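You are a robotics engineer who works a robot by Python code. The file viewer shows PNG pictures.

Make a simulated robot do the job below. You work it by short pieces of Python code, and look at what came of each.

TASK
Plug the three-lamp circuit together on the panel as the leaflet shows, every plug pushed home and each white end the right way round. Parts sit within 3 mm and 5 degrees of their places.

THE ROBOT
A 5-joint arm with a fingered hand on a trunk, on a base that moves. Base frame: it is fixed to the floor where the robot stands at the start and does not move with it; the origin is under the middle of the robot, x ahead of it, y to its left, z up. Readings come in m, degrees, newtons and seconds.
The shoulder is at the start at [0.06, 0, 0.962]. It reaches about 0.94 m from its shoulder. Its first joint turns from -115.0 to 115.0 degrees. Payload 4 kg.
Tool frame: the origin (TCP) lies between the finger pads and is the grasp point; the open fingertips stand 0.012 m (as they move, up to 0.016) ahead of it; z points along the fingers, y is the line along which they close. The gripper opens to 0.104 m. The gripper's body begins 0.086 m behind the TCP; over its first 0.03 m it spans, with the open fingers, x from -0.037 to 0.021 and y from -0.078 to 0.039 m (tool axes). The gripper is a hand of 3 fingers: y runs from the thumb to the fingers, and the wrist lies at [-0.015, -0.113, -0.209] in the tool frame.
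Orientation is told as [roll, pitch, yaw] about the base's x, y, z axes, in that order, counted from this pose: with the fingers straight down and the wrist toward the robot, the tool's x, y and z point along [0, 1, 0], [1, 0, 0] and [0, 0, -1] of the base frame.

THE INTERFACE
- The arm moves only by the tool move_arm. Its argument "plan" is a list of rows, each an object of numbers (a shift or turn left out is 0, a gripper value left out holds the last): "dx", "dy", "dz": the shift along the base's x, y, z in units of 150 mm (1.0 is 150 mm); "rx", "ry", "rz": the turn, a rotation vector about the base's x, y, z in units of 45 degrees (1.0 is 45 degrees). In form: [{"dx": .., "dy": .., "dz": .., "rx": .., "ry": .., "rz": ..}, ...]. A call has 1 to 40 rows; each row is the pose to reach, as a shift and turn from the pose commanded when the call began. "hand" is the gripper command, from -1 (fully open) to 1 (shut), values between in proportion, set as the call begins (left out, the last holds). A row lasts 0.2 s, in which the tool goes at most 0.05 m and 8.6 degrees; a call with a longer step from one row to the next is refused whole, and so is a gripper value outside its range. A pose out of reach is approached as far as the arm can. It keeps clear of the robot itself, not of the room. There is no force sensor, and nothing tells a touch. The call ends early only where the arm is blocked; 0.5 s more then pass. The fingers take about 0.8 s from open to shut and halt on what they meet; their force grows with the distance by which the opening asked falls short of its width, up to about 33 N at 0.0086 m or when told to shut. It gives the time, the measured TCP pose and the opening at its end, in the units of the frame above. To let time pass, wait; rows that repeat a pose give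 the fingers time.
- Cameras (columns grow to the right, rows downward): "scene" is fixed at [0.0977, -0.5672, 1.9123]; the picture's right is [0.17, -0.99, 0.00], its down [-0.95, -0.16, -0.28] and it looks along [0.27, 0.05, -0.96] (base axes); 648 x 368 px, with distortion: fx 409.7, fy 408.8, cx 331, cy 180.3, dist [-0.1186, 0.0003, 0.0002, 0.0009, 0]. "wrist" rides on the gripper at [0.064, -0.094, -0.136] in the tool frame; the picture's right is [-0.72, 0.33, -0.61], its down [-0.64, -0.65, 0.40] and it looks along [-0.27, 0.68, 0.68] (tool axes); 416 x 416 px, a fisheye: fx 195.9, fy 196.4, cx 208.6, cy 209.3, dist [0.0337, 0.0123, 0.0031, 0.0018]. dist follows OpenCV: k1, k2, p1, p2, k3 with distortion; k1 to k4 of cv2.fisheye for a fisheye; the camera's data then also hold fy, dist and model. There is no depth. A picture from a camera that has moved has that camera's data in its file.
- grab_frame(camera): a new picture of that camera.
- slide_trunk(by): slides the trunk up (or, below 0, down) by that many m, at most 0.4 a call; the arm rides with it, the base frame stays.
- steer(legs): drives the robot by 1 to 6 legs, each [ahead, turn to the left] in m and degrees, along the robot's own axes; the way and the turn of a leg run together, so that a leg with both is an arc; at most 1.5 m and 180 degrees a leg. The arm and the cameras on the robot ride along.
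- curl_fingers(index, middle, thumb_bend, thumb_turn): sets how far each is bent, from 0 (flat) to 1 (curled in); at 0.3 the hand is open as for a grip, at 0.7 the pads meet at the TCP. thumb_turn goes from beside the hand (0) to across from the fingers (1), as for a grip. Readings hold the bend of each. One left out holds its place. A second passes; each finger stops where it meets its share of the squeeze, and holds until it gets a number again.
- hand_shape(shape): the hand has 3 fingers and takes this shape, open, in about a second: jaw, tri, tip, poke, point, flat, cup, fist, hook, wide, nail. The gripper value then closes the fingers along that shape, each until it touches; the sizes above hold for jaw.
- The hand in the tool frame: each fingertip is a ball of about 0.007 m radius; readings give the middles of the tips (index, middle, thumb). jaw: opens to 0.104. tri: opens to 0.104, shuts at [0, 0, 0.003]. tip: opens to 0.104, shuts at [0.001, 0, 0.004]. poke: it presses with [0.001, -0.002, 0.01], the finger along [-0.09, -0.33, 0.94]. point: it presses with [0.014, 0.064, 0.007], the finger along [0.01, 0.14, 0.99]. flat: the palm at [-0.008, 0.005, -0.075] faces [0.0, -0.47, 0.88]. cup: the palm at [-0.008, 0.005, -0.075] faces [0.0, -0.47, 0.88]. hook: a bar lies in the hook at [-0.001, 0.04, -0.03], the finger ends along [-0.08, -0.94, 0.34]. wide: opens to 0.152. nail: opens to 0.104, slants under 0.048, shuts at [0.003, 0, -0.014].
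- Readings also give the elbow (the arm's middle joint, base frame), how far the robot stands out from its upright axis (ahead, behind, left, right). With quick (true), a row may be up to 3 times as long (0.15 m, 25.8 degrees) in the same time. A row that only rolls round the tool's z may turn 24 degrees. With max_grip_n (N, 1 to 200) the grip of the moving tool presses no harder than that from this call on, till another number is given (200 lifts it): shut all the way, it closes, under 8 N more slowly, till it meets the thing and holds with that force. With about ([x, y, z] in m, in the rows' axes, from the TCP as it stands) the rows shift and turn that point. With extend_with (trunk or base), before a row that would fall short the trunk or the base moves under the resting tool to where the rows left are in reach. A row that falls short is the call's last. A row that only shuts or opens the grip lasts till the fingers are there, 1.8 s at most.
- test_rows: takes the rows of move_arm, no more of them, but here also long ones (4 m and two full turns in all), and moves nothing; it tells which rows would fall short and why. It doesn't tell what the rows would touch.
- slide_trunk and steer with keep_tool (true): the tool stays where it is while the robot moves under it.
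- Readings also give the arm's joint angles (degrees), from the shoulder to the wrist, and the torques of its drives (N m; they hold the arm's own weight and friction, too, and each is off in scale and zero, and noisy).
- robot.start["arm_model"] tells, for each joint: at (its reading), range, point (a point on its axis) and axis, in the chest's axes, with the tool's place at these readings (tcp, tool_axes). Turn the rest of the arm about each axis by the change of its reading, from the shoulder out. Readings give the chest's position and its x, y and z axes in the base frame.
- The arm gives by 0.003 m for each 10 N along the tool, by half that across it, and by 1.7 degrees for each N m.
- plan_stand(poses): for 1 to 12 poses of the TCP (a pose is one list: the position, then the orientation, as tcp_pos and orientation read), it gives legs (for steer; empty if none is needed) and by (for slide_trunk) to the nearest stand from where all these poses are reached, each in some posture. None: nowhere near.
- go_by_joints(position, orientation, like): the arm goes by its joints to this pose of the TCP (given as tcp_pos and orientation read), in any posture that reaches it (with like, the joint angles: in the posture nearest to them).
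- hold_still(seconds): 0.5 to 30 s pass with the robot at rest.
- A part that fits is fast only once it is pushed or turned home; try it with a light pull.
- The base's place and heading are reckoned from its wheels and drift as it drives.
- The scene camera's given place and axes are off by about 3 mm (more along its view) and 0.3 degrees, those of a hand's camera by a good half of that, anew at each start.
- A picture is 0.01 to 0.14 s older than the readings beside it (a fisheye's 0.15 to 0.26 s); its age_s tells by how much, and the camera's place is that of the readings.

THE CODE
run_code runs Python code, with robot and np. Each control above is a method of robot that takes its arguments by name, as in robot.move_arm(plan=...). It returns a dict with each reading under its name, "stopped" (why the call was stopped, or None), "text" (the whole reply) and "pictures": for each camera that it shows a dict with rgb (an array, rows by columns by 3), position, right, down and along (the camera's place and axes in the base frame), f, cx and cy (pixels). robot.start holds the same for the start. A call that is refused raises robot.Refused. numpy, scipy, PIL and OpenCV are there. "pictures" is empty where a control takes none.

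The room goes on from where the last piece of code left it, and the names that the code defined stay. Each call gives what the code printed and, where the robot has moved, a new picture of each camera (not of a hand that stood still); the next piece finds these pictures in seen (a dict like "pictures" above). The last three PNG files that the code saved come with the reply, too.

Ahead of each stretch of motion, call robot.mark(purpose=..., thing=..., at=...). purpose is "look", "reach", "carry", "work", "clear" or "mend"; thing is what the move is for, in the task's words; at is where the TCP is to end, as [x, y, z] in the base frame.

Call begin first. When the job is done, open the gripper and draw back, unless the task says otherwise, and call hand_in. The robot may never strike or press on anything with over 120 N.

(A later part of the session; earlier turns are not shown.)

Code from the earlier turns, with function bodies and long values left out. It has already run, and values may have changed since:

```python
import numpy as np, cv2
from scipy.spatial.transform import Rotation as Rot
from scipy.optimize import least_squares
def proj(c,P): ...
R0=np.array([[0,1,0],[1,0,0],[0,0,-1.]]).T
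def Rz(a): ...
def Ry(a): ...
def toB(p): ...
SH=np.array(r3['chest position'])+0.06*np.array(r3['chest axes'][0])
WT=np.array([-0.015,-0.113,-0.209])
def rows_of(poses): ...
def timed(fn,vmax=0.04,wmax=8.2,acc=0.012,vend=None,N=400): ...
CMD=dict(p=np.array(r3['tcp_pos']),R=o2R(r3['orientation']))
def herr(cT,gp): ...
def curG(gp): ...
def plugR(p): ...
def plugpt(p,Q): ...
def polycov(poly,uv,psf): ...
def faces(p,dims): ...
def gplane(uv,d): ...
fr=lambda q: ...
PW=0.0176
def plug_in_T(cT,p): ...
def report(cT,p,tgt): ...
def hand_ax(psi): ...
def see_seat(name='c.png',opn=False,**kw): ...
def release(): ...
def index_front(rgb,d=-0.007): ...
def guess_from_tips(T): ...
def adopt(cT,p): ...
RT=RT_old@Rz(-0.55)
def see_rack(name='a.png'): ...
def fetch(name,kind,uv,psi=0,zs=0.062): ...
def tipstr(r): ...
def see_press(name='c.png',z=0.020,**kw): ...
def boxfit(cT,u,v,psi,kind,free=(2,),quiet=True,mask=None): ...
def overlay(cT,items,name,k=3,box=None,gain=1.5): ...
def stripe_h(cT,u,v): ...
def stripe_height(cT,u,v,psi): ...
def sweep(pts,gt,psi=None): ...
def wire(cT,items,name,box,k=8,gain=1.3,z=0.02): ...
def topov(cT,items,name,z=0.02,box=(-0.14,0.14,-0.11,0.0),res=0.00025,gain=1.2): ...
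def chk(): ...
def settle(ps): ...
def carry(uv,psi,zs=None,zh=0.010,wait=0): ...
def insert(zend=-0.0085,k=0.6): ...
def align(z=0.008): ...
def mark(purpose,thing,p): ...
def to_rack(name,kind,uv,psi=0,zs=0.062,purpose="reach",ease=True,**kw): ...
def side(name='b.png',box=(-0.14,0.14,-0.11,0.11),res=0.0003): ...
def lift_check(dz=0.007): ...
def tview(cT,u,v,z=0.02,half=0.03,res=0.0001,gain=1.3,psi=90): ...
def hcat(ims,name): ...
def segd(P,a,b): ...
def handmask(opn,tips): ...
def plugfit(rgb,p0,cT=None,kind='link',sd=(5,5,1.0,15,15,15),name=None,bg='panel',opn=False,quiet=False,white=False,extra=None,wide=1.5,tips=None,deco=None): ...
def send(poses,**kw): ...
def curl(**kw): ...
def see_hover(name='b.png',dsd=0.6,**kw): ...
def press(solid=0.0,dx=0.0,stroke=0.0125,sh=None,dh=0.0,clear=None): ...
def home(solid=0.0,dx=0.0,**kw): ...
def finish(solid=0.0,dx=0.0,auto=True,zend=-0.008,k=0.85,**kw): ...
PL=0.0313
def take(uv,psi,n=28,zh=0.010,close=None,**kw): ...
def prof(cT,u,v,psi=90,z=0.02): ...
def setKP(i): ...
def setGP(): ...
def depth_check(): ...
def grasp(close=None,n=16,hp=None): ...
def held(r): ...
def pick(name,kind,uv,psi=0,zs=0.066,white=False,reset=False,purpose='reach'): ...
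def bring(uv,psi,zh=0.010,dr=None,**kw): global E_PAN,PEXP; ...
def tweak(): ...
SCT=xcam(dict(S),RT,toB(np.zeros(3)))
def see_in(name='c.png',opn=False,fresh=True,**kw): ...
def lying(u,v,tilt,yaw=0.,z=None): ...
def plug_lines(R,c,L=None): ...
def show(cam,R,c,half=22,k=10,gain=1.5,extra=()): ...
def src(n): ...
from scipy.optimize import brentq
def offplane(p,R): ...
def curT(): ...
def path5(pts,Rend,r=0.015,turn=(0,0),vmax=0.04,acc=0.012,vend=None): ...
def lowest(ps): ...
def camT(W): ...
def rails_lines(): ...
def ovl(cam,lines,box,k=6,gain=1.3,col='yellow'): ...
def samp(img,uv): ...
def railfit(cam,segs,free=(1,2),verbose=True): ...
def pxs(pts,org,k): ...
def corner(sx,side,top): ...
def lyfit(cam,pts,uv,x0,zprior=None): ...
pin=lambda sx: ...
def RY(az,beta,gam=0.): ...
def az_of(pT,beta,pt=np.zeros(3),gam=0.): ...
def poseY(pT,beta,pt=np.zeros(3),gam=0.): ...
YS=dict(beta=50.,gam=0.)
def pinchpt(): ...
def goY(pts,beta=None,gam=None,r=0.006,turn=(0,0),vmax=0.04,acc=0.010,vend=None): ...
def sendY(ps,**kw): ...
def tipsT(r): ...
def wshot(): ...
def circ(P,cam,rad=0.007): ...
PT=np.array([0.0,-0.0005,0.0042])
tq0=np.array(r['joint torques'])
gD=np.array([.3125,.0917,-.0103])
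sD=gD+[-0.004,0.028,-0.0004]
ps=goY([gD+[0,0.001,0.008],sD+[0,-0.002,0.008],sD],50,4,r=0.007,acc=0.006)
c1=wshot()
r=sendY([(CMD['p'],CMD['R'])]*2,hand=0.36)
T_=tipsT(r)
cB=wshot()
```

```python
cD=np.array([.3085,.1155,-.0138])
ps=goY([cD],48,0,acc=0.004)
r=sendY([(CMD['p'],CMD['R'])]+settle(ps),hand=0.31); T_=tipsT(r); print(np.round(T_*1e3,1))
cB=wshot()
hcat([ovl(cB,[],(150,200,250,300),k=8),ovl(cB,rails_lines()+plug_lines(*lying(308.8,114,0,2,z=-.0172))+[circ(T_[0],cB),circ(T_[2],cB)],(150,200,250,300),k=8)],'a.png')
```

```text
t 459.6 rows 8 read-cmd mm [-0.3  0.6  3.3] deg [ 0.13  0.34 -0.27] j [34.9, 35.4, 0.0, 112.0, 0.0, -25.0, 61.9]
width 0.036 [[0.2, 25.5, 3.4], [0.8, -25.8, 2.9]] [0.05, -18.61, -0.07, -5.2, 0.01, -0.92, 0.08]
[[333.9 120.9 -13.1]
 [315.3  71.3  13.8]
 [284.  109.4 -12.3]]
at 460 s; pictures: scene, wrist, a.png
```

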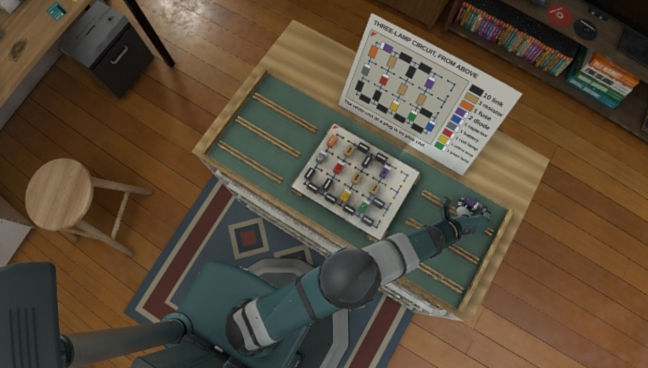

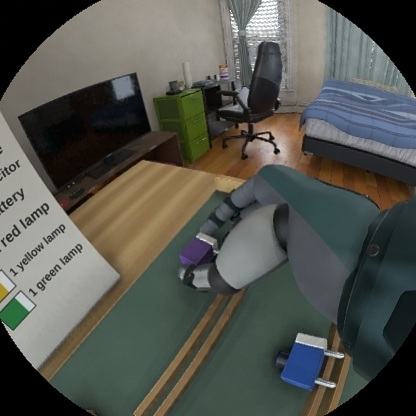

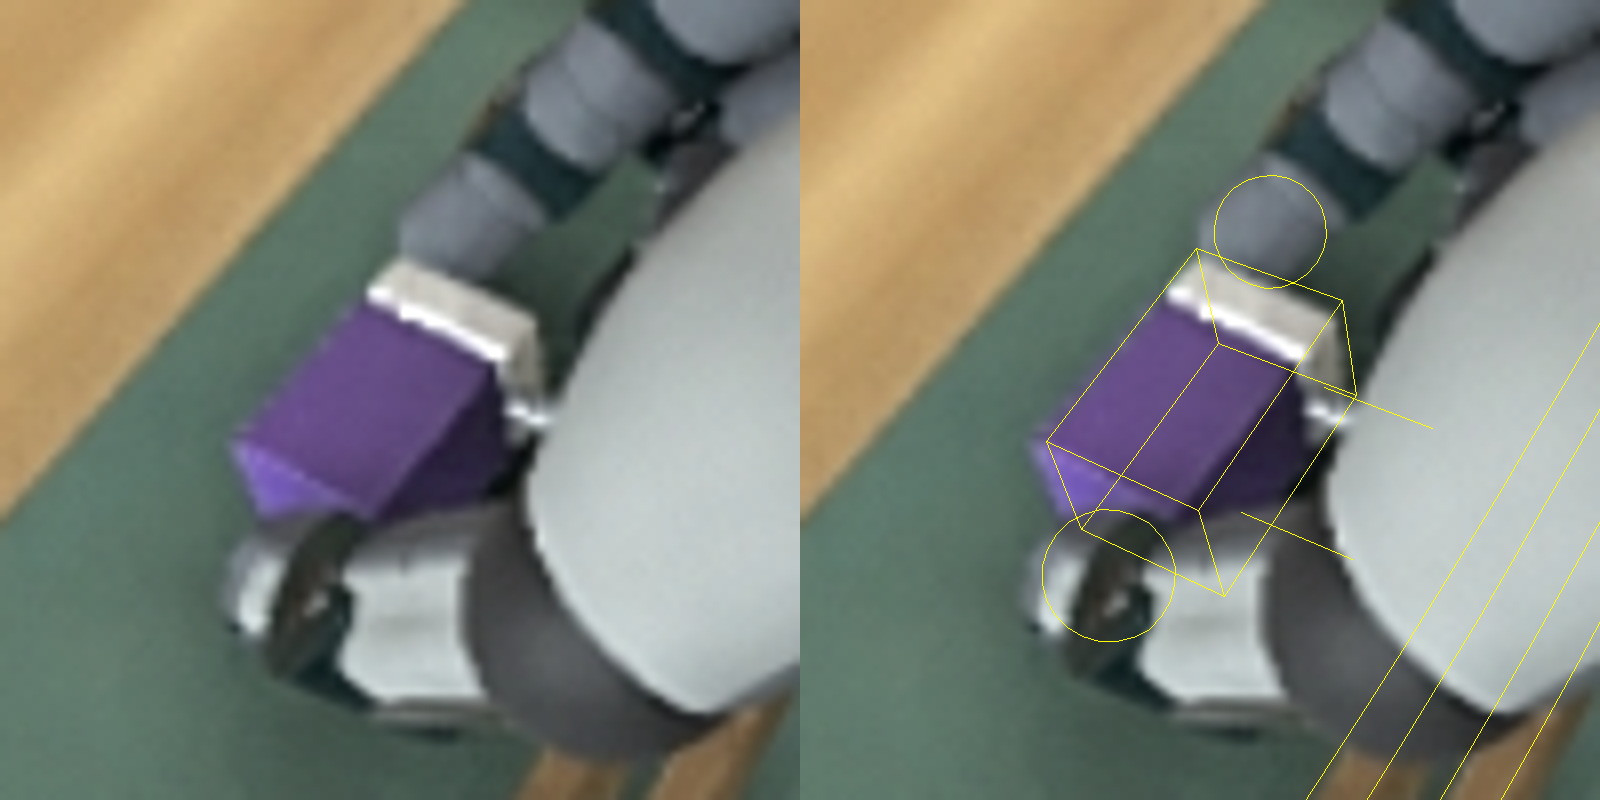

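```python
def swivel(c,beta,gam=0.,wmax=6.5,acc=0.012):
    p0=pinchpt(); b0,g0=YS['beta'],YS['gam']; YS['next']=(beta,gam)
    return timed(lambda s:poseY(p0+(c-p0)*s,b0+(beta-b0)*s,PT,g0+(gam-g0)*s),wmax=wmax,acc=acc,N=150)
mark('mend','diode (toppled): turn its pins away from the robot',poseY(cD,-40,PT,0)[0])
ps2=swivel(cD,-45); lowest(ps2[::3]+ps2[-1:]); print(robot.test_rows(plan=rows_of(ps2))['text'])
ps=swivel(cD,0)
r=sendY([(CMD['p'],CMD['R'])]*2+settle(ps),hand=0.355); T_=tipsT(r); print(np.round(T_*1e3,1))
cB=wshot(); az=az_of(cD,0,PT); print('az',az)
hcat([ovl(cB,[],(150,200,250,300),k=8),ovl(cB,rails_lines()+plug_lines(*lying(308.5,115.5,0,90-az-10,z=-.0172))+[circ(T_[0],cB),circ(T_[2],cB)],(150,200,250,300),k=8)],'a.png')
```

```text
[310. 113. -11.] body [255.   9.  21.] cam [231.  37. 129.] wrist [238. -72. 122.] dl,rho [ 56.8 -60.4]
[310. 113. -10.] body [266.  12.  40.] cam [231.  58. 138.] wrist [251. -48. 154.] dl,rho [ 48.6 -48.4]
[310. 115. -10.] body [281.  18.  58.] cam [224.  73. 140.] wrist [264. -20. 181.] dl,rho [ 41.4 -31.2]
[309. 115. -10.] body [294.  25.  70.] cam [214.  74. 134.] wrist [268.   1. 195.] dl,rho [ 37.7 -13.3]
[309. 116. -10.] body [252.  57.  75.] cam [204.  62. 123.] wrist [263.  12. 200.] dl,rho [37.1  4.8]
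[308. 116. -10.] body [253.  47.  69.] cam [197.  41. 106.] wrist [251.  12. 197.] dl,rho [39.3 22.8]
[307. 116. -10.] body [254.  35.  57.] cam [194.  15.  82.] wrist [232.  -2. 183.] dl,rho [44.6 40.1]
[306. 115. -11.] body [255.  22.  41.] cam [196. -10.  50.] wrist [212. -25. 157.] dl,rho [52.9 55.2]
[306. 115. -11.] body [255.  19.  35.] cam [197. -16.  40.] wrist [207. -33. 148.] dl,rho [55.6 59. ]
every row is in reach
fingertips at the last pose, as now bent (base frame): [[0.437, -0.911, 0.81], [0.411, -0.877, 0.853], [0.386, -0.905, 0.811]]
t 463.4 rows 18 read-cmd mm [0.6 1.  3.6] deg [ 0.05  0.09 -0.37] j [32.6, 37.2, 0.0, 91.1, 0.0, 14.7, 0.2]
width 0.0336 [[0.4, 24.3, 4.2], [0.3, -25.3, 2.6]] [0.13, -20.27, -0.03, -6.25, -0.04, -0.67, 0.12]
[[320.6 137.2 -13.8]
 [315.1 108.7  37.3]
 [295.8  94.2 -12.2]]
az 30.028944308708198
at 463 s; pictures: scene, wrist, a.png
```

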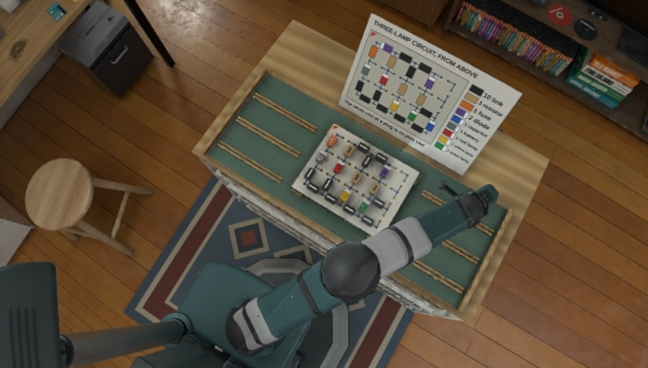

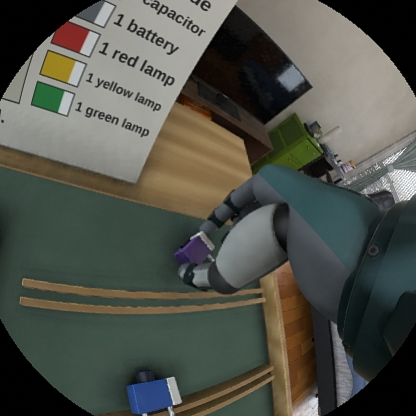

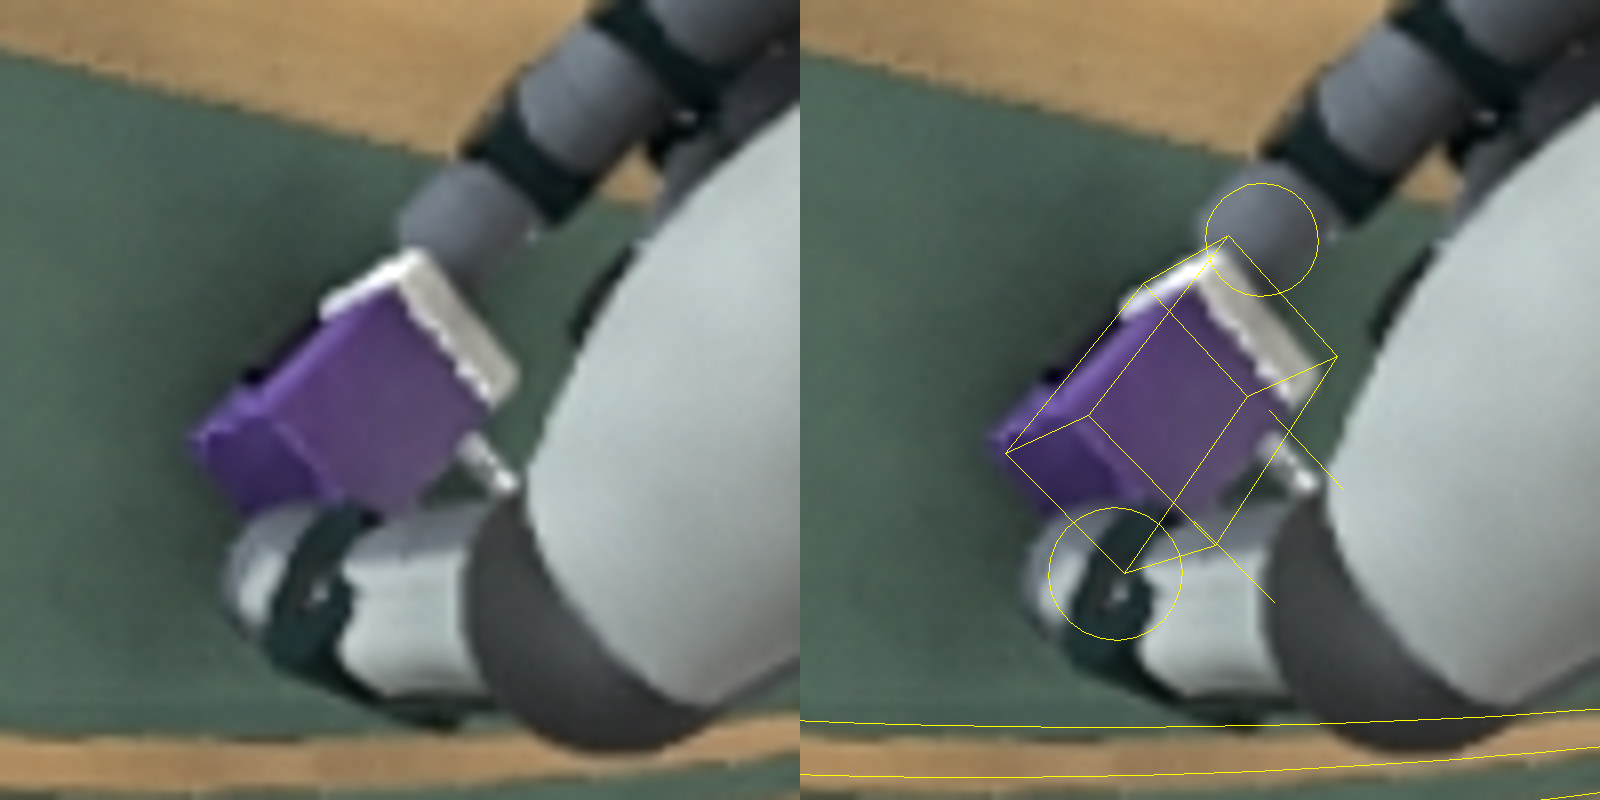

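```python
def flatfit(cam,pts,uv,x0):
    pts=np.array(pts)
    def f(x):
        R,c=lying(x[0],x[1],x[3],x[4],z=x[2]*1e-3)
        return np.r_[(proj(cam,pts@R.T+c)-uv).ravel()/0.3,(x[2]+17.2)/1.0,x[3]/3]
    s=least_squares(f,x0); print('u,v,z,tilt,yaw',np.round(s.x,1),'rms px %.2f'%(0.3*np.sqrt(np.mean(s.fun[:-2]**2))))
    R,c=lying(*s.x[[0,1,3,4]],z=s.x[2]*1e-3); print('tips in plug frame (long, A, p)',np.round((T_[[0,2]]-c)@R*1e3,1).tolist()); return s.x
xd=flatfit(cB,[corner(1,1,1),corner(1,1,0),corner(1,-1,1),corner(-1,1,1),corner(-1,-1,1),pin(1)],pxs([(415,246),(522,378),(320,302),(258,408),(188,440),(514,494)],(150,200),8),[308,115,-17,0,45])
ovl(cB,rails_lines()+plug_lines(*lying(*xd[[0,1,3,4]],z=xd[2]*1e-3)),(150,200,250,300),k=9).save('a.png')
```

```text
u,v,z,tilt,yaw [306.7 115.1 -19.1   1.1  45.4] rms px 0.72
tips in plug frame (long, A, p) [[25.5, 5.4, -5.6], [-22.5, 6.7, 7.1]]
at 463 s; pictures: a.png
```

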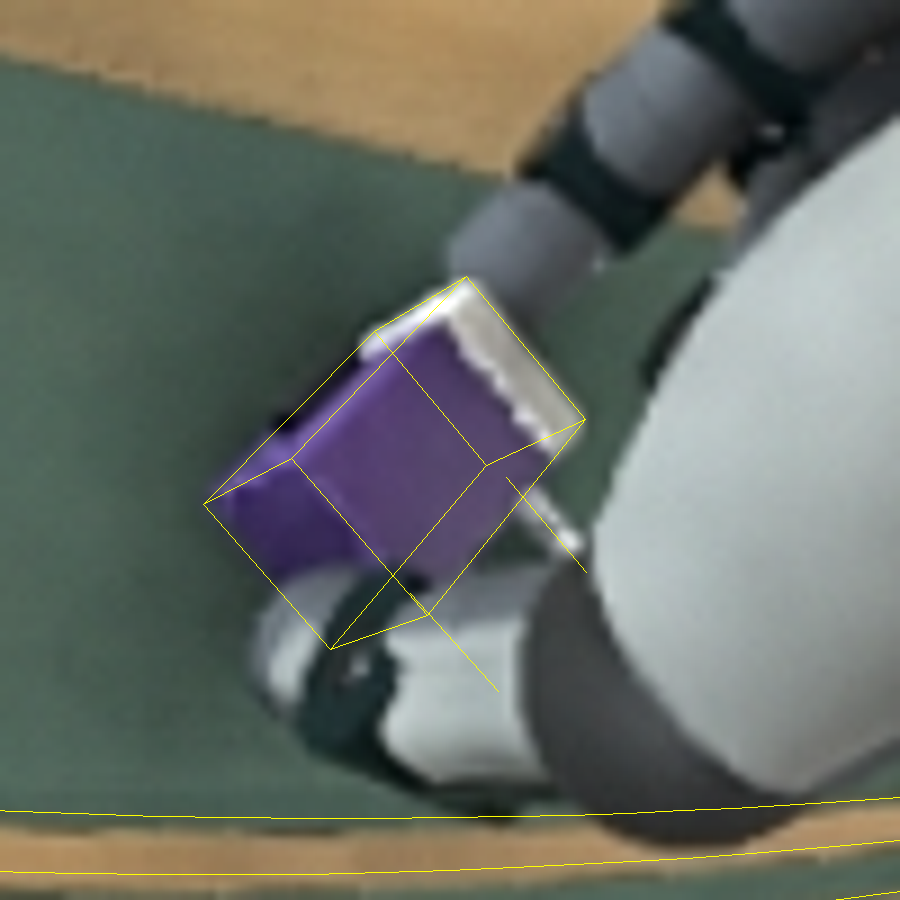

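```python
cD2=np.array([.3068,.1160,-.0142])
ps=swivel(cD2,-48); lowest(ps[-1:])
r=sendY([(CMD['p'],CMD['R'])]*2+settle(ps),hand=0.368,max_grip_n=1.5); T_=tipsT(r); print(np.round(T_*1e3,1))
cB=wshot(); az=az_of(cD2,-48,PT); print('az',az)
hcat([ovl(cB,[],(150,200,250,300),k=8),ovl(cB,rails_lines()+plug_lines(*lying(306.8,116,0,90-az-13,z=-.0172))+[circ(T_[0],cB),circ(T_[2],cB)],(150,200,250,300),k=8)],'a.png')
```

```text
[304. 115. -11.] body [254.  17.  31.] cam [197. -19.  32.] wrist [202. -38. 140.] dl,rho [57.7 61.5]
t 467.1 rows 18 read-cmd mm [-0.7  0.7  2.8] deg [ 0.16 -0.16  0.09] j [28.8, 34.3, 0.0, 109.0, 0.0, -21.2, -61.8]
width 0.0331 [[0.4, 24.3, 4.2], [-0.2, -24.0, 3.3]] [0.15, -18.44, -0.31, -5.62, 0.0, -0.81, 0.12]
[[298.7 139.4 -14.5]
 [277.4 103.5  26.8]
 [313.7  93.5 -13.4]]
az -18.41433764488127
at 467 s; pictures: scene, wrist, a.png
```

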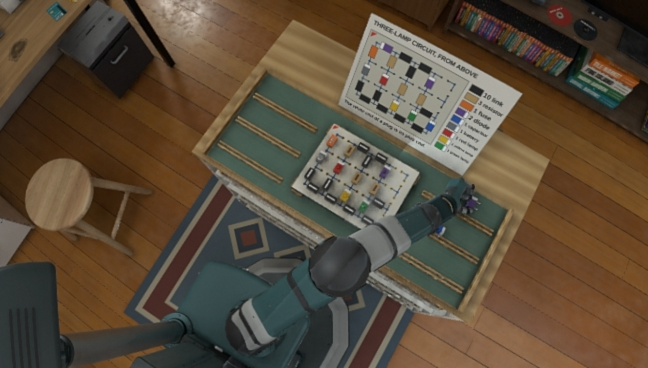

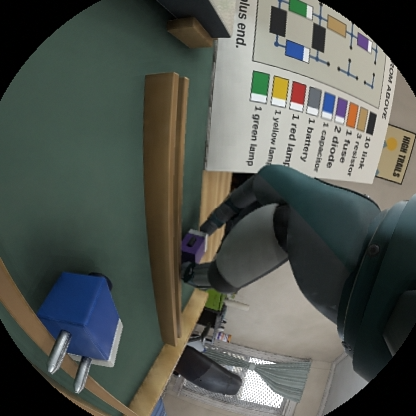

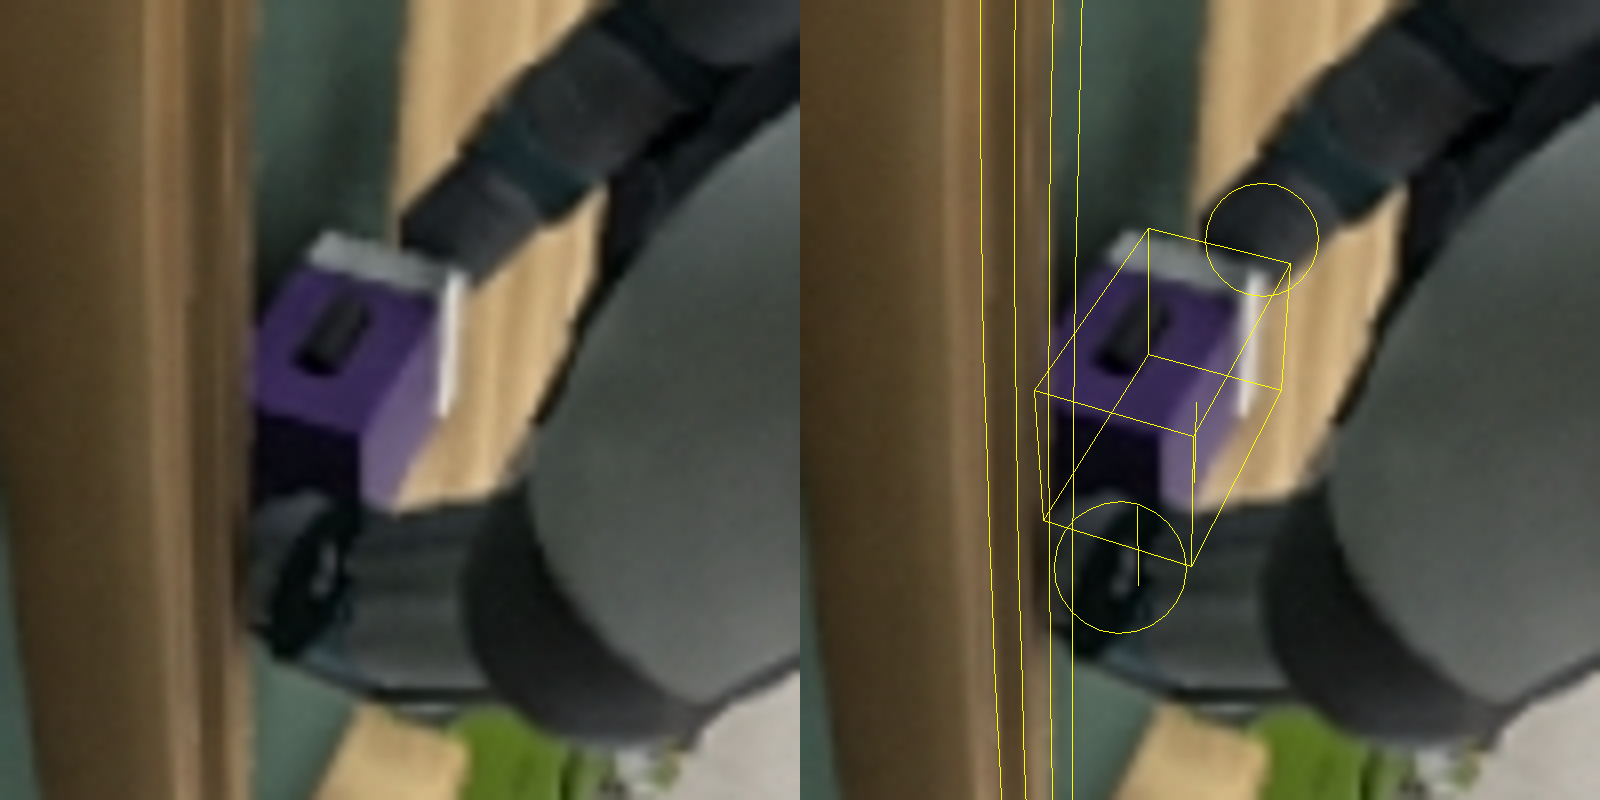

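```python
def flatfit(cam,pts,uv,x0,z0=-18.5,sz=1.5):
    pts=np.array(pts)
    def f(x):
        R,c=lying(x[0],x[1],x[3],x[4],z=x[2]*1e-3)
        return np.r_[(proj(cam,pts@R.T+c)-uv).ravel()/0.3,(x[2]-z0)/sz,x[3]/3,((T_[0]+T_[2])/2-c)@R[:,0]/0.0007]
    s=least_squares(f,x0); print('u,v,z,tilt,yaw',np.round(s.x,1),'rms px %.2f'%(0.3*np.sqrt(np.mean(s.fun[:-3]**2))))
    R,c=lying(*s.x[[0,1,3,4]],z=s.x[2]*1e-3); print('tips in plug frame (long, A, p)',np.round((T_[[0,2]]-c)@R*1e3,1).tolist()); return s.x
xd=flatfit(cB,[corner(1,-1,1),corner(1,1,1),corner(1,1,0),corner(-1,1,1)],pxs([(326,228),(467,270),(455,418),(362,432)],(150,200),8),[306,116,-19,0,95])
J1=ovl(cB,plug_lines(*lying(*xd[[0,1,3,4]],z=xd[2]*1e-3)),(150,200,250,300),k=8)
def scene(off=np.array([0.0045,0.006,0])):
    c=dict(SCT,rgb=robot.grab_frame(camera='scene')['pictures']['scene']['rgb']); c['position']=c['position']-off; return c
cS=scene(); uv=proj(cS,cD2).astype(int)
J2=ovl(cS,[circ(T_[0],cS),circ(T_[2],cS)]+plug_lines(*lying(*xd[[0,1,3,4]],z=xd[2]*1e-3)),(uv[0]-22,uv[1]-22,uv[0]+22,uv[1]+22),k=18,gain=1.5)
hcat([J1,J2],'a.png')
```

```text
u,v,z,tilt,yaw [307.5 114.7 -20.   -0.9  90.9] rms px 0.76
tips in plug frame (long, A, p) [[24.9, 5.4, -8.4], [-21.2, 6.7, 5.8]]
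at 467 s; pictures: a.png
```

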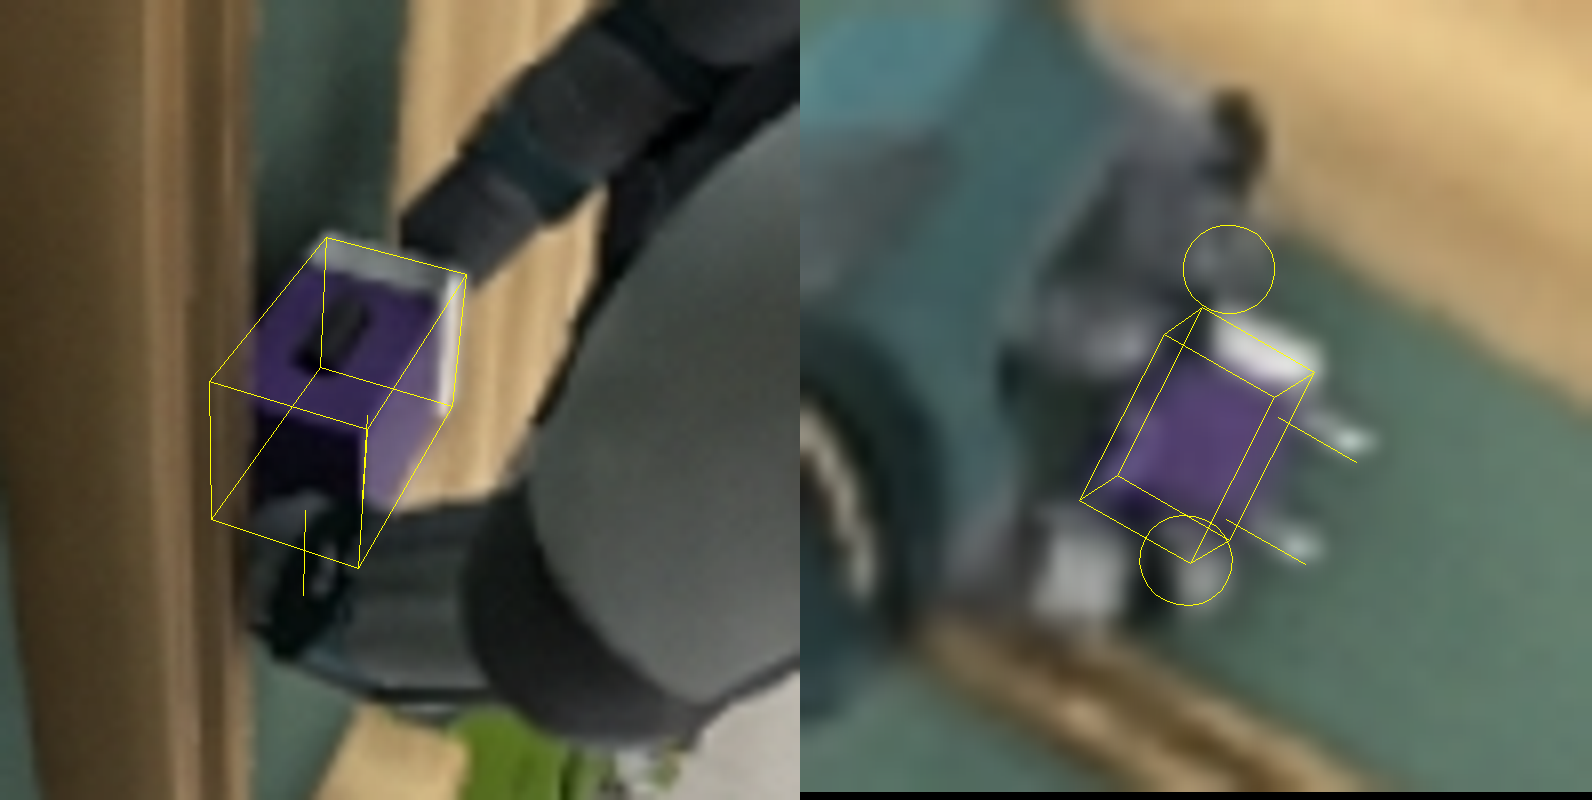

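```python
cD3=np.array([.3057,.1158,-.0172])
ps=swivel(cD3,-31,wmax=7)
r=sendY([(CMD['p'],CMD['R'])]+ps,hand=0.29,max_grip_n=8)
r=sendY([(CMD['p'],CMD['R'])],hand=1,max_grip_n=8); T_=tipsT(r); print(np.round(T_*1e3,1))
cB=wshot(); az=az_of(cD3,-31,PT); print('az',az)
hcat([ovl(cB,[],(150,200,250,300),k=8,gain=1.8),ovl(cB,rails_lines()+plug_lines(*lying(308.3,115.5,0,92,z=-.0195))+[circ(T_[0],cB),circ(T_[2],cB)],(150,200,250,300),k=8,gain=1.8)],'a.png')
```

```text
t 469.1 rows 8 read-cmd mm [-1.   1.   3.1] deg [ 0.   -0.   -0.05] j [29.6, 34.8, 0.0, 100.5, 0.0, -2.1, -44.9]
width 0.0364 [[0.5, 26.9, 3.9], [0.5, -26.0, 2.9]] [0.12, -19.65, -0.3, -6.22, -0.04, -0.68, 0.1]
t 470.4 rows 1 read-cmd mm [-1.   0.9  3.2] deg [ 0.   -0.   -0.05] j [29.6, 34.8, 0.0, 100.5, 0.0, -2.2, -45.0]
width 0.0292 [[0.0, 19.5, 4.3], [-0.1, -22.1, 2.9]] [0.2, -19.52, -0.28, -6.15, -0.07, -0.78, 0.09]
[[303.2 135.6 -17.3]
 [284.2 110.   37. ]
 [307.9  94.3 -16. ]]
az -7.347923881097806
at 470 s; pictures: scene, wrist, a.png
```

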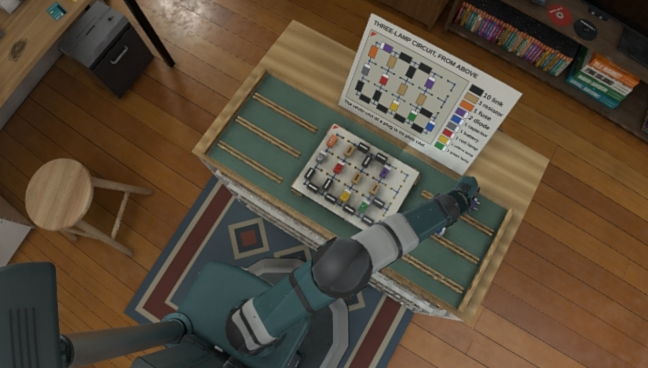

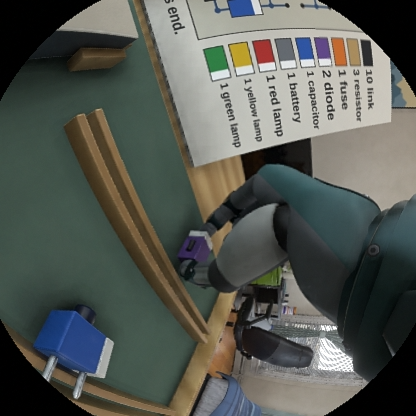

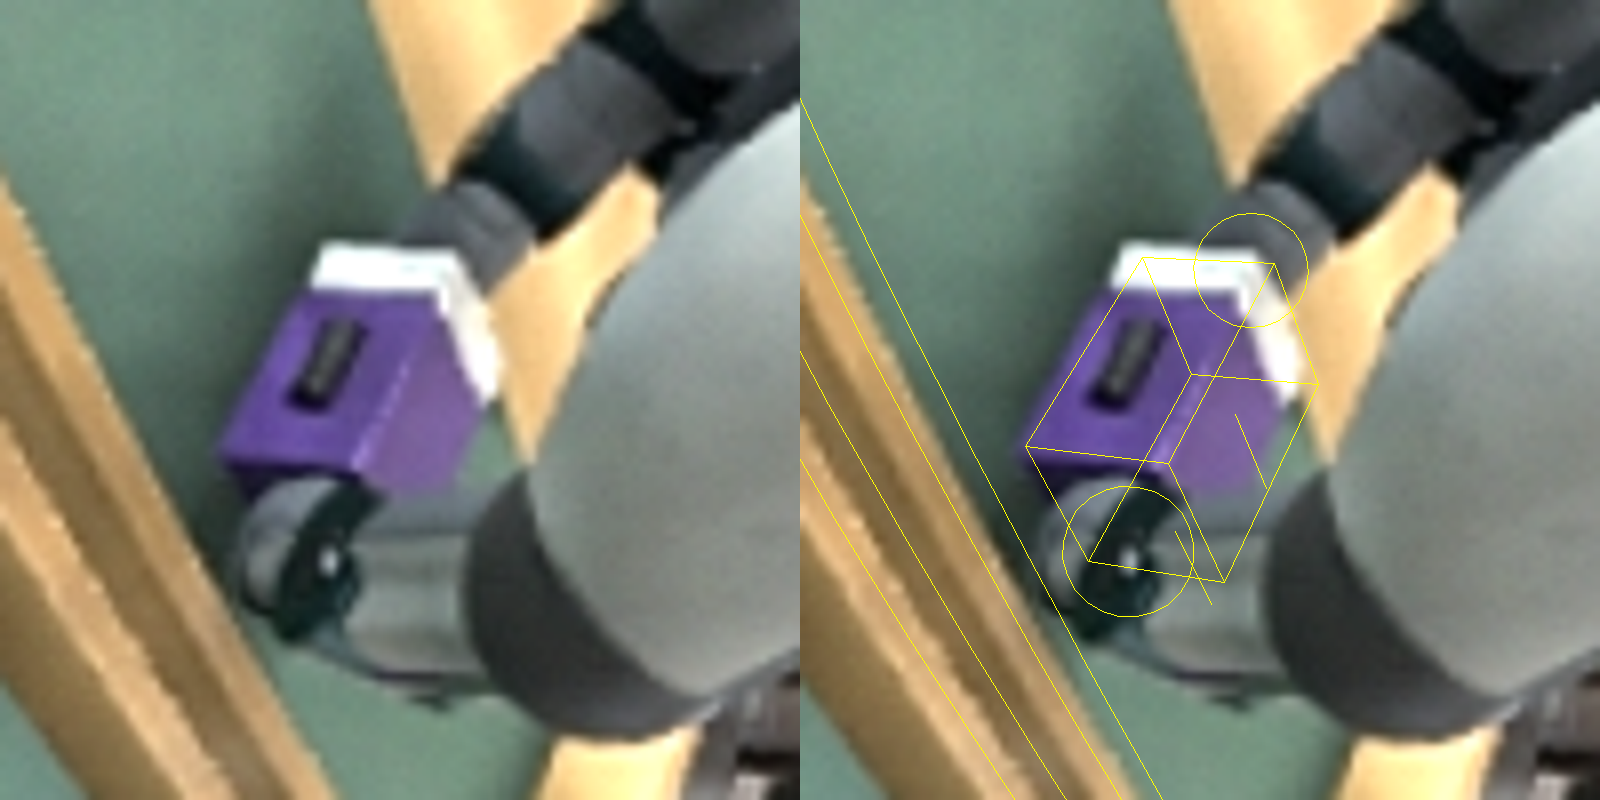

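```python
def boxedges():
    l,w,h=PL/2,PW/2,0.01; E=[]
    for ax in range(3):
        o=[k for k in range(3) if k!=ax]; H=np.array([l,w,h])
        for s1 in(-1,1):
            for s2 in(-1,1):
                a=np.zeros(3); a[o[0]]=s1*H[o[0]]; a[o[1]]=s2*H[o[1]]; b=a.copy(); a[ax]=-H[ax]; b[ax]=H[ax]
                n1=np.zeros(3); n1[o[0]]=s1; n2=np.zeros(3); n2[o[1]]=s2; E.append((a,b,n1,n2))
    return E
def vis_lines(cam,R,c,pins=True):
    L=[]; e=R.T@(cam['position']-c)
    for a,b,n1,n2 in boxedges():
        if (e-a)@n1>0 or (e-a)@n2>0: L.append(np.array([a,b])@R.T+c)
    if pins: L+=[np.array([[s*.0095,0,.01],[s*.0095,0,.022]])@R.T+c for s in(-1,1)]
    return L
def fit6(cam,pts,uv,R0_,c0,sp=0.003,sr=6,lines=()):
    pts=np.array(pts)
    def mk(x): return Rot.from_rotvec(x[3:]).as_matrix()@R0_,c0+x[:3]
    def f(x):
        R,c=mk(x); res=[(proj(cam,pts@R.T+c)-uv).ravel()/0.4]
        for a,b,q in lines:
            A_,B_=proj(cam,np.array([a,b])@R.T+c); d=(B_-A_)/np.linalg.norm(B_-A_); res.append(((q-A_)@[d[1],-d[0]])/0.4)
        return np.r_[np.concatenate(res),x[:3]/sp,x[3:]/np.radians(sr)]
    s=least_squares(f,np.zeros(6),x_scale=1e-3); R,c=mk(s.x)
    print('shift',np.round(s.x[:3]*1e3,1),'rot',np.round(np.degrees(s.x[3:]),1),'rms px %.2f'%(0.4*np.sqrt(np.mean(s.fun[:-6]**2))),'tips (long,A,p)',np.round((T_[[0,2]]-c)@R*1e3,1).tolist()); return R,c
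P8=lambda q:pxs(q,(150,200),8)
Rp,cp=fit6(cB,[corner(1,-1,1),corner(1,1,1),corner(1,1,0),corner(-1,-1,1),corner(-1,1,1)],P8([(318,240),(455,252),(505,378),(213,462),(358,472)]),*lying(308.3,115.5,0,92,z=-.0195),sp=0.0015,lines=[(corner(1,1,0),corner(-1,1,0),P8([(453,485)]))])
ovl(cB,vis_lines(cB,Rp,cp),(150,200,250,300),k=8,gain=1.8).save('a.png')
def inhand(Rp,cp):
    p,R=curT(); YS['Rh']=R.T@Rp; YS['ch']=R.T@(cp-p)
def upright(u,v,z,yaw=0.,lean=0.):
    Rw=Rz(yaw)@Rot.from_rotvec([np.radians(lean),0,0]).as_matrix()@np.diag([1.,-1,-1]); R=Rw@YS['Rh'].T; return np.array([u,v,z])-R@YS['ch'],R
inhand(Rp,cp); print(np.round(YS['Rh'],3),YS['ch'])
for u in(.22,.24,.26,.28,.30,.32):
    p,R=upright(u,-.110,-.002); print(u,'off plane %.1f'%offplane(p,R),'y',np.round(R[:,1],2),'z',np.round(R[:,2],2))
```

```text
shift [-2.4 -2.  -0.2] rot [-1.4  1.4  4.3] rms px 0.58 tips (long,A,p) [[22.2, 2.9, -0.3], [-19.4, 3.2, -0.2]]
[[-0.005 -0.537 -0.844]
 [ 1.     0.022 -0.019]
 [ 0.028 -0.843  0.536]] [ 0.0014 -0.0028  0.0063]
0.22 off plane 8.0 y [ 1.   -0.02  0.02] z [ 0.03  0.84 -0.54]
0.24 off plane 3.7 y [ 1.   -0.02  0.02] z [ 0.03  0.84 -0.54]
0.26 off plane -0.0 y [ 1.   -0.02  0.02] z [ 0.03  0.84 -0.54]
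0.28 off plane -3.4 y [ 1.   -0.02  0.02] z [ 0.03  0.84 -0.54]
0.3 off plane -6.3 y [ 1.   -0.02  0.02] z [ 0.03  0.84 -0.54]
0.32 off plane -8.9 y [ 1.   -0.02  0.02] z [ 0.03  0.84 -0.54]
at 470 s; pictures: a.png
```

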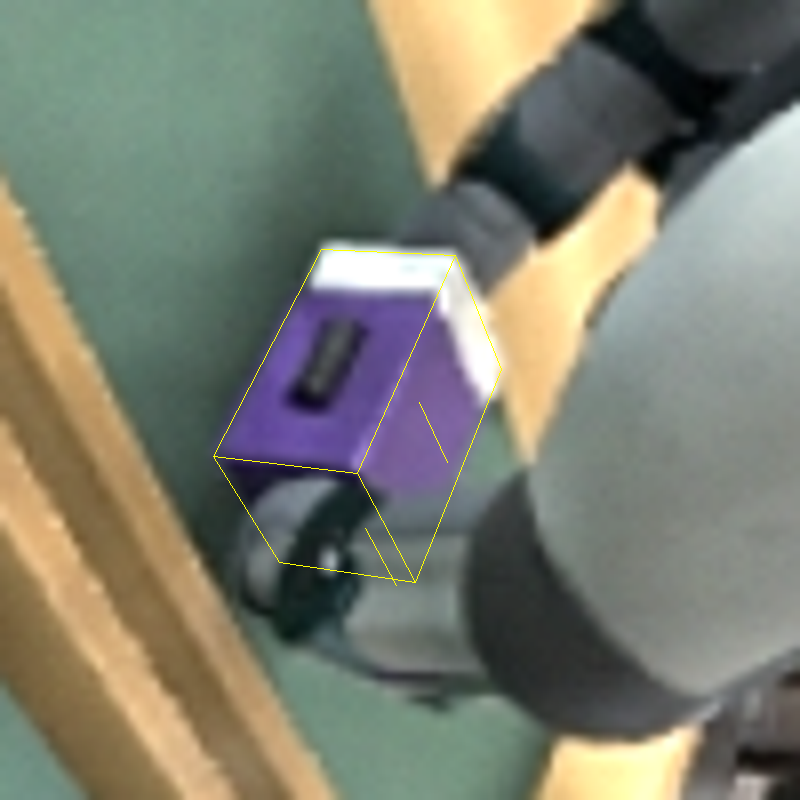

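```python
def slotpose(u0,v,z,**kw):
    u=brentq(lambda u:offplane(*upright(u,v,z,**kw)),u0-0.06,u0+0.06); p,R=upright(u,v,z,**kw); return u,p,R
uS,pS,RS=slotpose(.26,-.110,.016); print(uS)
p0,_=curT(); mark('mend','diode (toppled): stand it in the rack',toB(pS-[0,0,0.016]))
ps=path5([p0+[0,0,0.055],pS+[0,0.01,0.028],pS],RT@RS,r=[0.03,0.02],turn=(0.025,0.012),vend=lambda rem,m:0.008+0.8*m)
lowest(ps[::2]+ps[-1:]); print(np.degrees(Rot.from_matrix(ps[-1][1]@(RT@RS).T).magnitude()))
t_=robot.test_rows(plan=rows_of(ps))['text']; print(t_)
if t_.startswith('every row'):
    r=send(settle(ps)); T_=tipsT(r); print(r['grip_width'],r['fingertips'])
    cB=wshot(); p,R=curT(); Rp,cp=R@YS['Rh'],p+R@YS['ch']
    hcat([ovl(cB,[],(150,200,250,300),k=8),ovl(cB,rails_lines()+vis_lines(cB,Rp,cp),(150,200,250,300),k=8)],'a.png')
```

```text
0.2597330279841071
[303. 116.  -7.] body [252.  31.  56.] cam [192.   7.  77.] wrist [224.  -8. 180.] dl,rho [46.8 45. ]
[302. 111.  32.] body [248.  26.  94.] cam [187.   6. 117.] wrist [224. -17. 217.] dl,rho [47.7 39.2]
[296.  77.  42.] body [234.  -3. 102.] cam [175. -15. 132.] wrist [219. -58. 222.] dl,rho [50.1 24.8]
[291.  48.  43.] body [223. -28. 102.] cam [167. -33. 140.] wrist [213. -96. 216.] dl,rho [52.5 10.2]
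[286.  21.  43.] body [260. -84.  99.] cam [163. -52. 148.] wrist [ 206. -133.  207.] dl,rho [54.9 -4.4]
[281.  -5.  44.] body [ 244. -113.   88.] cam [162. -73. 156.] wrist [ 197. -169.  195.] dl,rho [ 57.3 -19. ]
[276. -32.  45.] body [ 227. -139.   78.] cam [163. -99. 163.] wrist [ 186. -205.  182.] dl,rho [ 59.7 -33.6]
[271. -62.  45.] body [ 208. -164.   69.] cam [ 164. -132.  169.] wrist [ 170. -241.  166.] dl,rho [ 62.1 -48.3]
[264. -96.  45.] body [ 188. -189.   61.] cam [ 162. -169.  170.] wrist [ 148. -275.  150.] dl,rho [ 64.3 -63. ]
[ 262. -114.   25.] body [ 176. -198.   38.] cam [ 159. -185.  150.] wrist [ 130. -286.  122.] dl,rho [ 65.1 -71.8]
[ 262. -116.   18.] body [ 175. -200.   32.] cam [ 158. -186.  143.] wrist [ 128. -287.  116.] dl,rho [ 65.  -72.1]
4.913531018251329
would fall short: row 16, 17, 18, 19, 20 (row 16: joint 3 at its end (1 is at the shoulder); short by 0.012 m and 6.0 degrees; no clear posture reaches the last pose from here; with extend_with the robot looks for a place from which the rows are in reach)
fingertips at the last pose, as now bent (base frame): [[0.208, -0.796, 0.84], [0.174, -0.75, 0.863], [0.228, -0.759, 0.84]]
at 470 s; pictures: scene, wrist
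```

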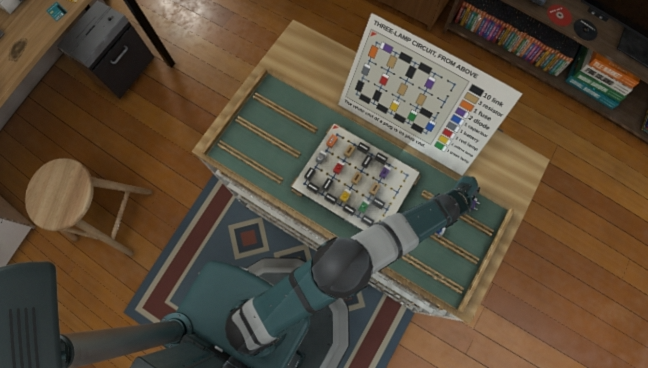

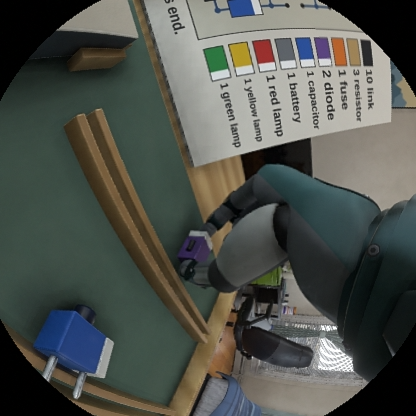

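```python
def pose5(p,dl,rho):
    M=Ry(-dl)@Rz(rho)@Ry(37)@R0; w=M@WT; d=(p-SH)[:2]
    ph=np.degrees(np.arctan2(d[1],d[0])+np.arcsin(w[1]/np.linalg.norm(d)))
    return Rz(ph)@M
uS,pS,RS=slotpose(.33,-.020,.016); print(uS)
p0,_=curT(); mark('mend','diode (toppled): stand it in the rack',toB(pS-[0,0,0.016]))
ps=path5([p0+[0,0,0.050],pS+[0,0.005,0.024],pS],RT@RS,r=[0.03,0.02],turn=(0.022,0.010),vend=lambda rem,m:0.008+0.8*m)
lowest(ps[::2]+ps[-1:]); err=np.degrees(Rot.from_matrix(ps[-1][1]@(RT@RS).T).magnitude()); print(err)
t_=robot.test_rows(plan=rows_of(ps))['text']; print(t_)
if t_.startswith('every row') and err<0.3:
    r=send(settle(ps)); T_=tipsT(r); print(r['grip_width'],r['fingertips'])
    cB=wshot(); p,R=curT(); Rp,cp=R@YS['Rh'],p+R@YS['ch']
    hcat([ovl(cB,[],(150,200,250,300),k=8),ovl(cB,rails_lines()+vis_lines(cB,Rp,cp),(150,200,250,300),k=8)],'a.png')
```

```text
0.34477387006195326
[303. 116.  -7.] body [252.  31.  56.] cam [192.   7.  77.] wrist [224.  -8. 180.] dl,rho [46.8 45. ]
[304. 113.  22.] body [250.  29.  84.] cam [189.   9. 107.] wrist [226. -14. 207.] dl,rho [47.8 39.1]
[310.  96.  36.] body [248.  16.  96.] cam [188.   4. 126.] wrist [232. -38. 217.] dl,rho [50.  25.2]
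[316.  78.  38.] body [247.   3.  97.] cam [191.  -2. 134.] wrist [237. -65. 211.] dl,rho [52.3 11.2]
[321.  62.  39.] body [295. -43.  95.] cam [196. -10. 142.] wrist [240. -90. 203.] dl,rho [54.7 -3. ]
[326.  45.  39.] body [289. -61.  85.] cam [205. -21. 151.] wrist [ 240. -116.  192.] dl,rho [ 57.  -17.2]
[331.  29.  40.] body [282. -77.  75.] cam [216. -37. 158.] wrist [ 239. -141.  179.] dl,rho [ 59.4 -31.6]
[337.  10.  41.] body [276. -92.  66.] cam [229. -57. 164.] wrist [ 237. -166.  164.] dl,rho [ 61.7 -45.9]
[344. -11.  40.] body [ 270. -107.   57.] cam [243. -85. 166.] wrist [ 232. -192.  147.] dl,rho [ 64.  -60.1]
[347. -25.  25.] body [ 267. -116.   38.] cam [ 249. -103.  150.] wrist [ 229. -207.  122.] dl,rho [ 65.4 -68.2]
[347. -26.  18.] body [ 267. -117.   32.] cam [ 249. -104.  143.] wrist [ 229. -208.  116.] dl,rho [ 65.4 -68.2]
1.271221741200609e-14
every row is in reach
fingertips at the last pose, as now bent (base frame): [[0.261, -0.91, 0.84], [0.222, -0.866, 0.863], [0.277, -0.871, 0.84]]
t 475.1 rows 22 read-cmd mm [0.2 1.2 2.5] deg [ 0.04 -0.31  0.24] j [45.9, 25.1, 0.0, 134.2, 0.0, -44.9, 67.9]
0.0291 [[0.0, 0.0195, 0.0043], [-0.007, -0.0028, -0.0586], [-0.0001, -0.0221, 0.0029]]
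at 475 s; pictures: scene, wrist, a.png
```

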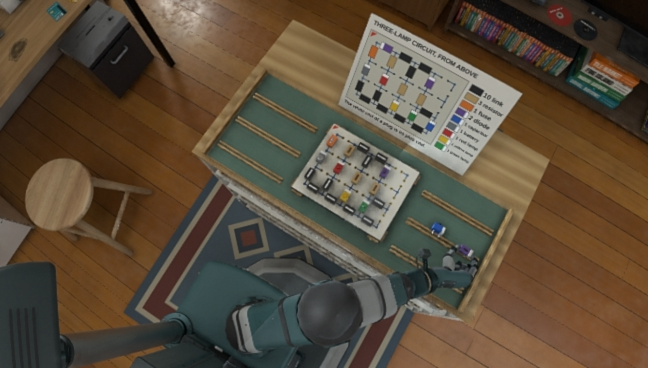

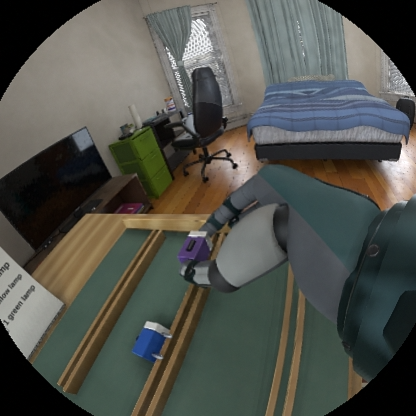

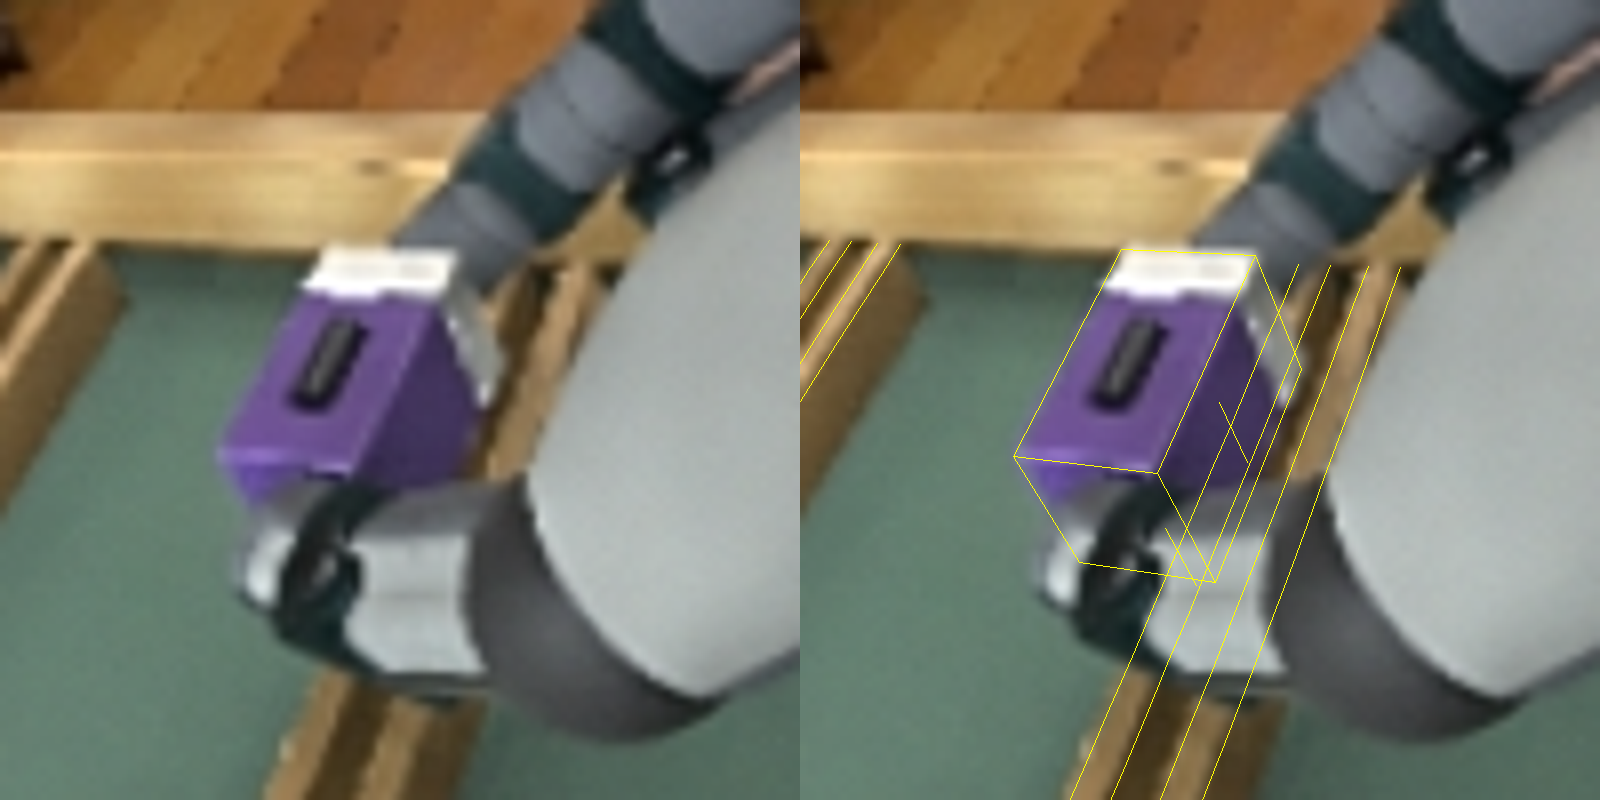

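```python
cB2=railfit(cB,[(70,190,390),(-20,185,235),(-20,285,305),(-110,250,340)])
Rq,cq=fit6(cB,[corner(1,-1,1),corner(1,1,1),corner(1,1,0),corner(-1,-1,1),corner(-1,1,1)],P8([(320,243),(460,248),(507,372),(215,458),(358,470)]),Rp,cp,sp=0.001,sr=2,lines=[(corner(1,1,0),corner(-1,1,0),P8([(462,478),(480,425)])),(corner(-1,-1,1),corner(-1,-1,0),P8([(243,500)]))])
sh_=cB2['position']-cB['position']
print('pins',np.round((np.array([pin(1),pin(-1)])@Rq.T+cq+sh_)*1e3,1))
cS=scene(); uv=proj(cS,cq).astype(int)
J2=ovl(cS,rails_lines()+vis_lines(cS,Rq,cq+sh_),(uv[0]-25,uv[1]-22,uv[0]+19,uv[1]+22),k=18,gain=1.5)
hcat([ovl(cB2,rails_lines()+vis_lines(cB,Rq,cq+sh_),(60,200,330,416),k=4),J2],'a.png')
```

```text
rail fit shift [ 0.  -0.5 -1. ] score 72.6
shift [-0.2 -0.7  0.7] rot [-0.6  0.   0. ] rms px 0.34 tips (long,A,p) [[22.4, 2.2, 0.4], [-19.2, 2.5, 0.6]]
pins [[354.1 -21.4  -6.3]
 [335.1 -21.4  -6.3]]
at 475 s; pictures: a.png
```

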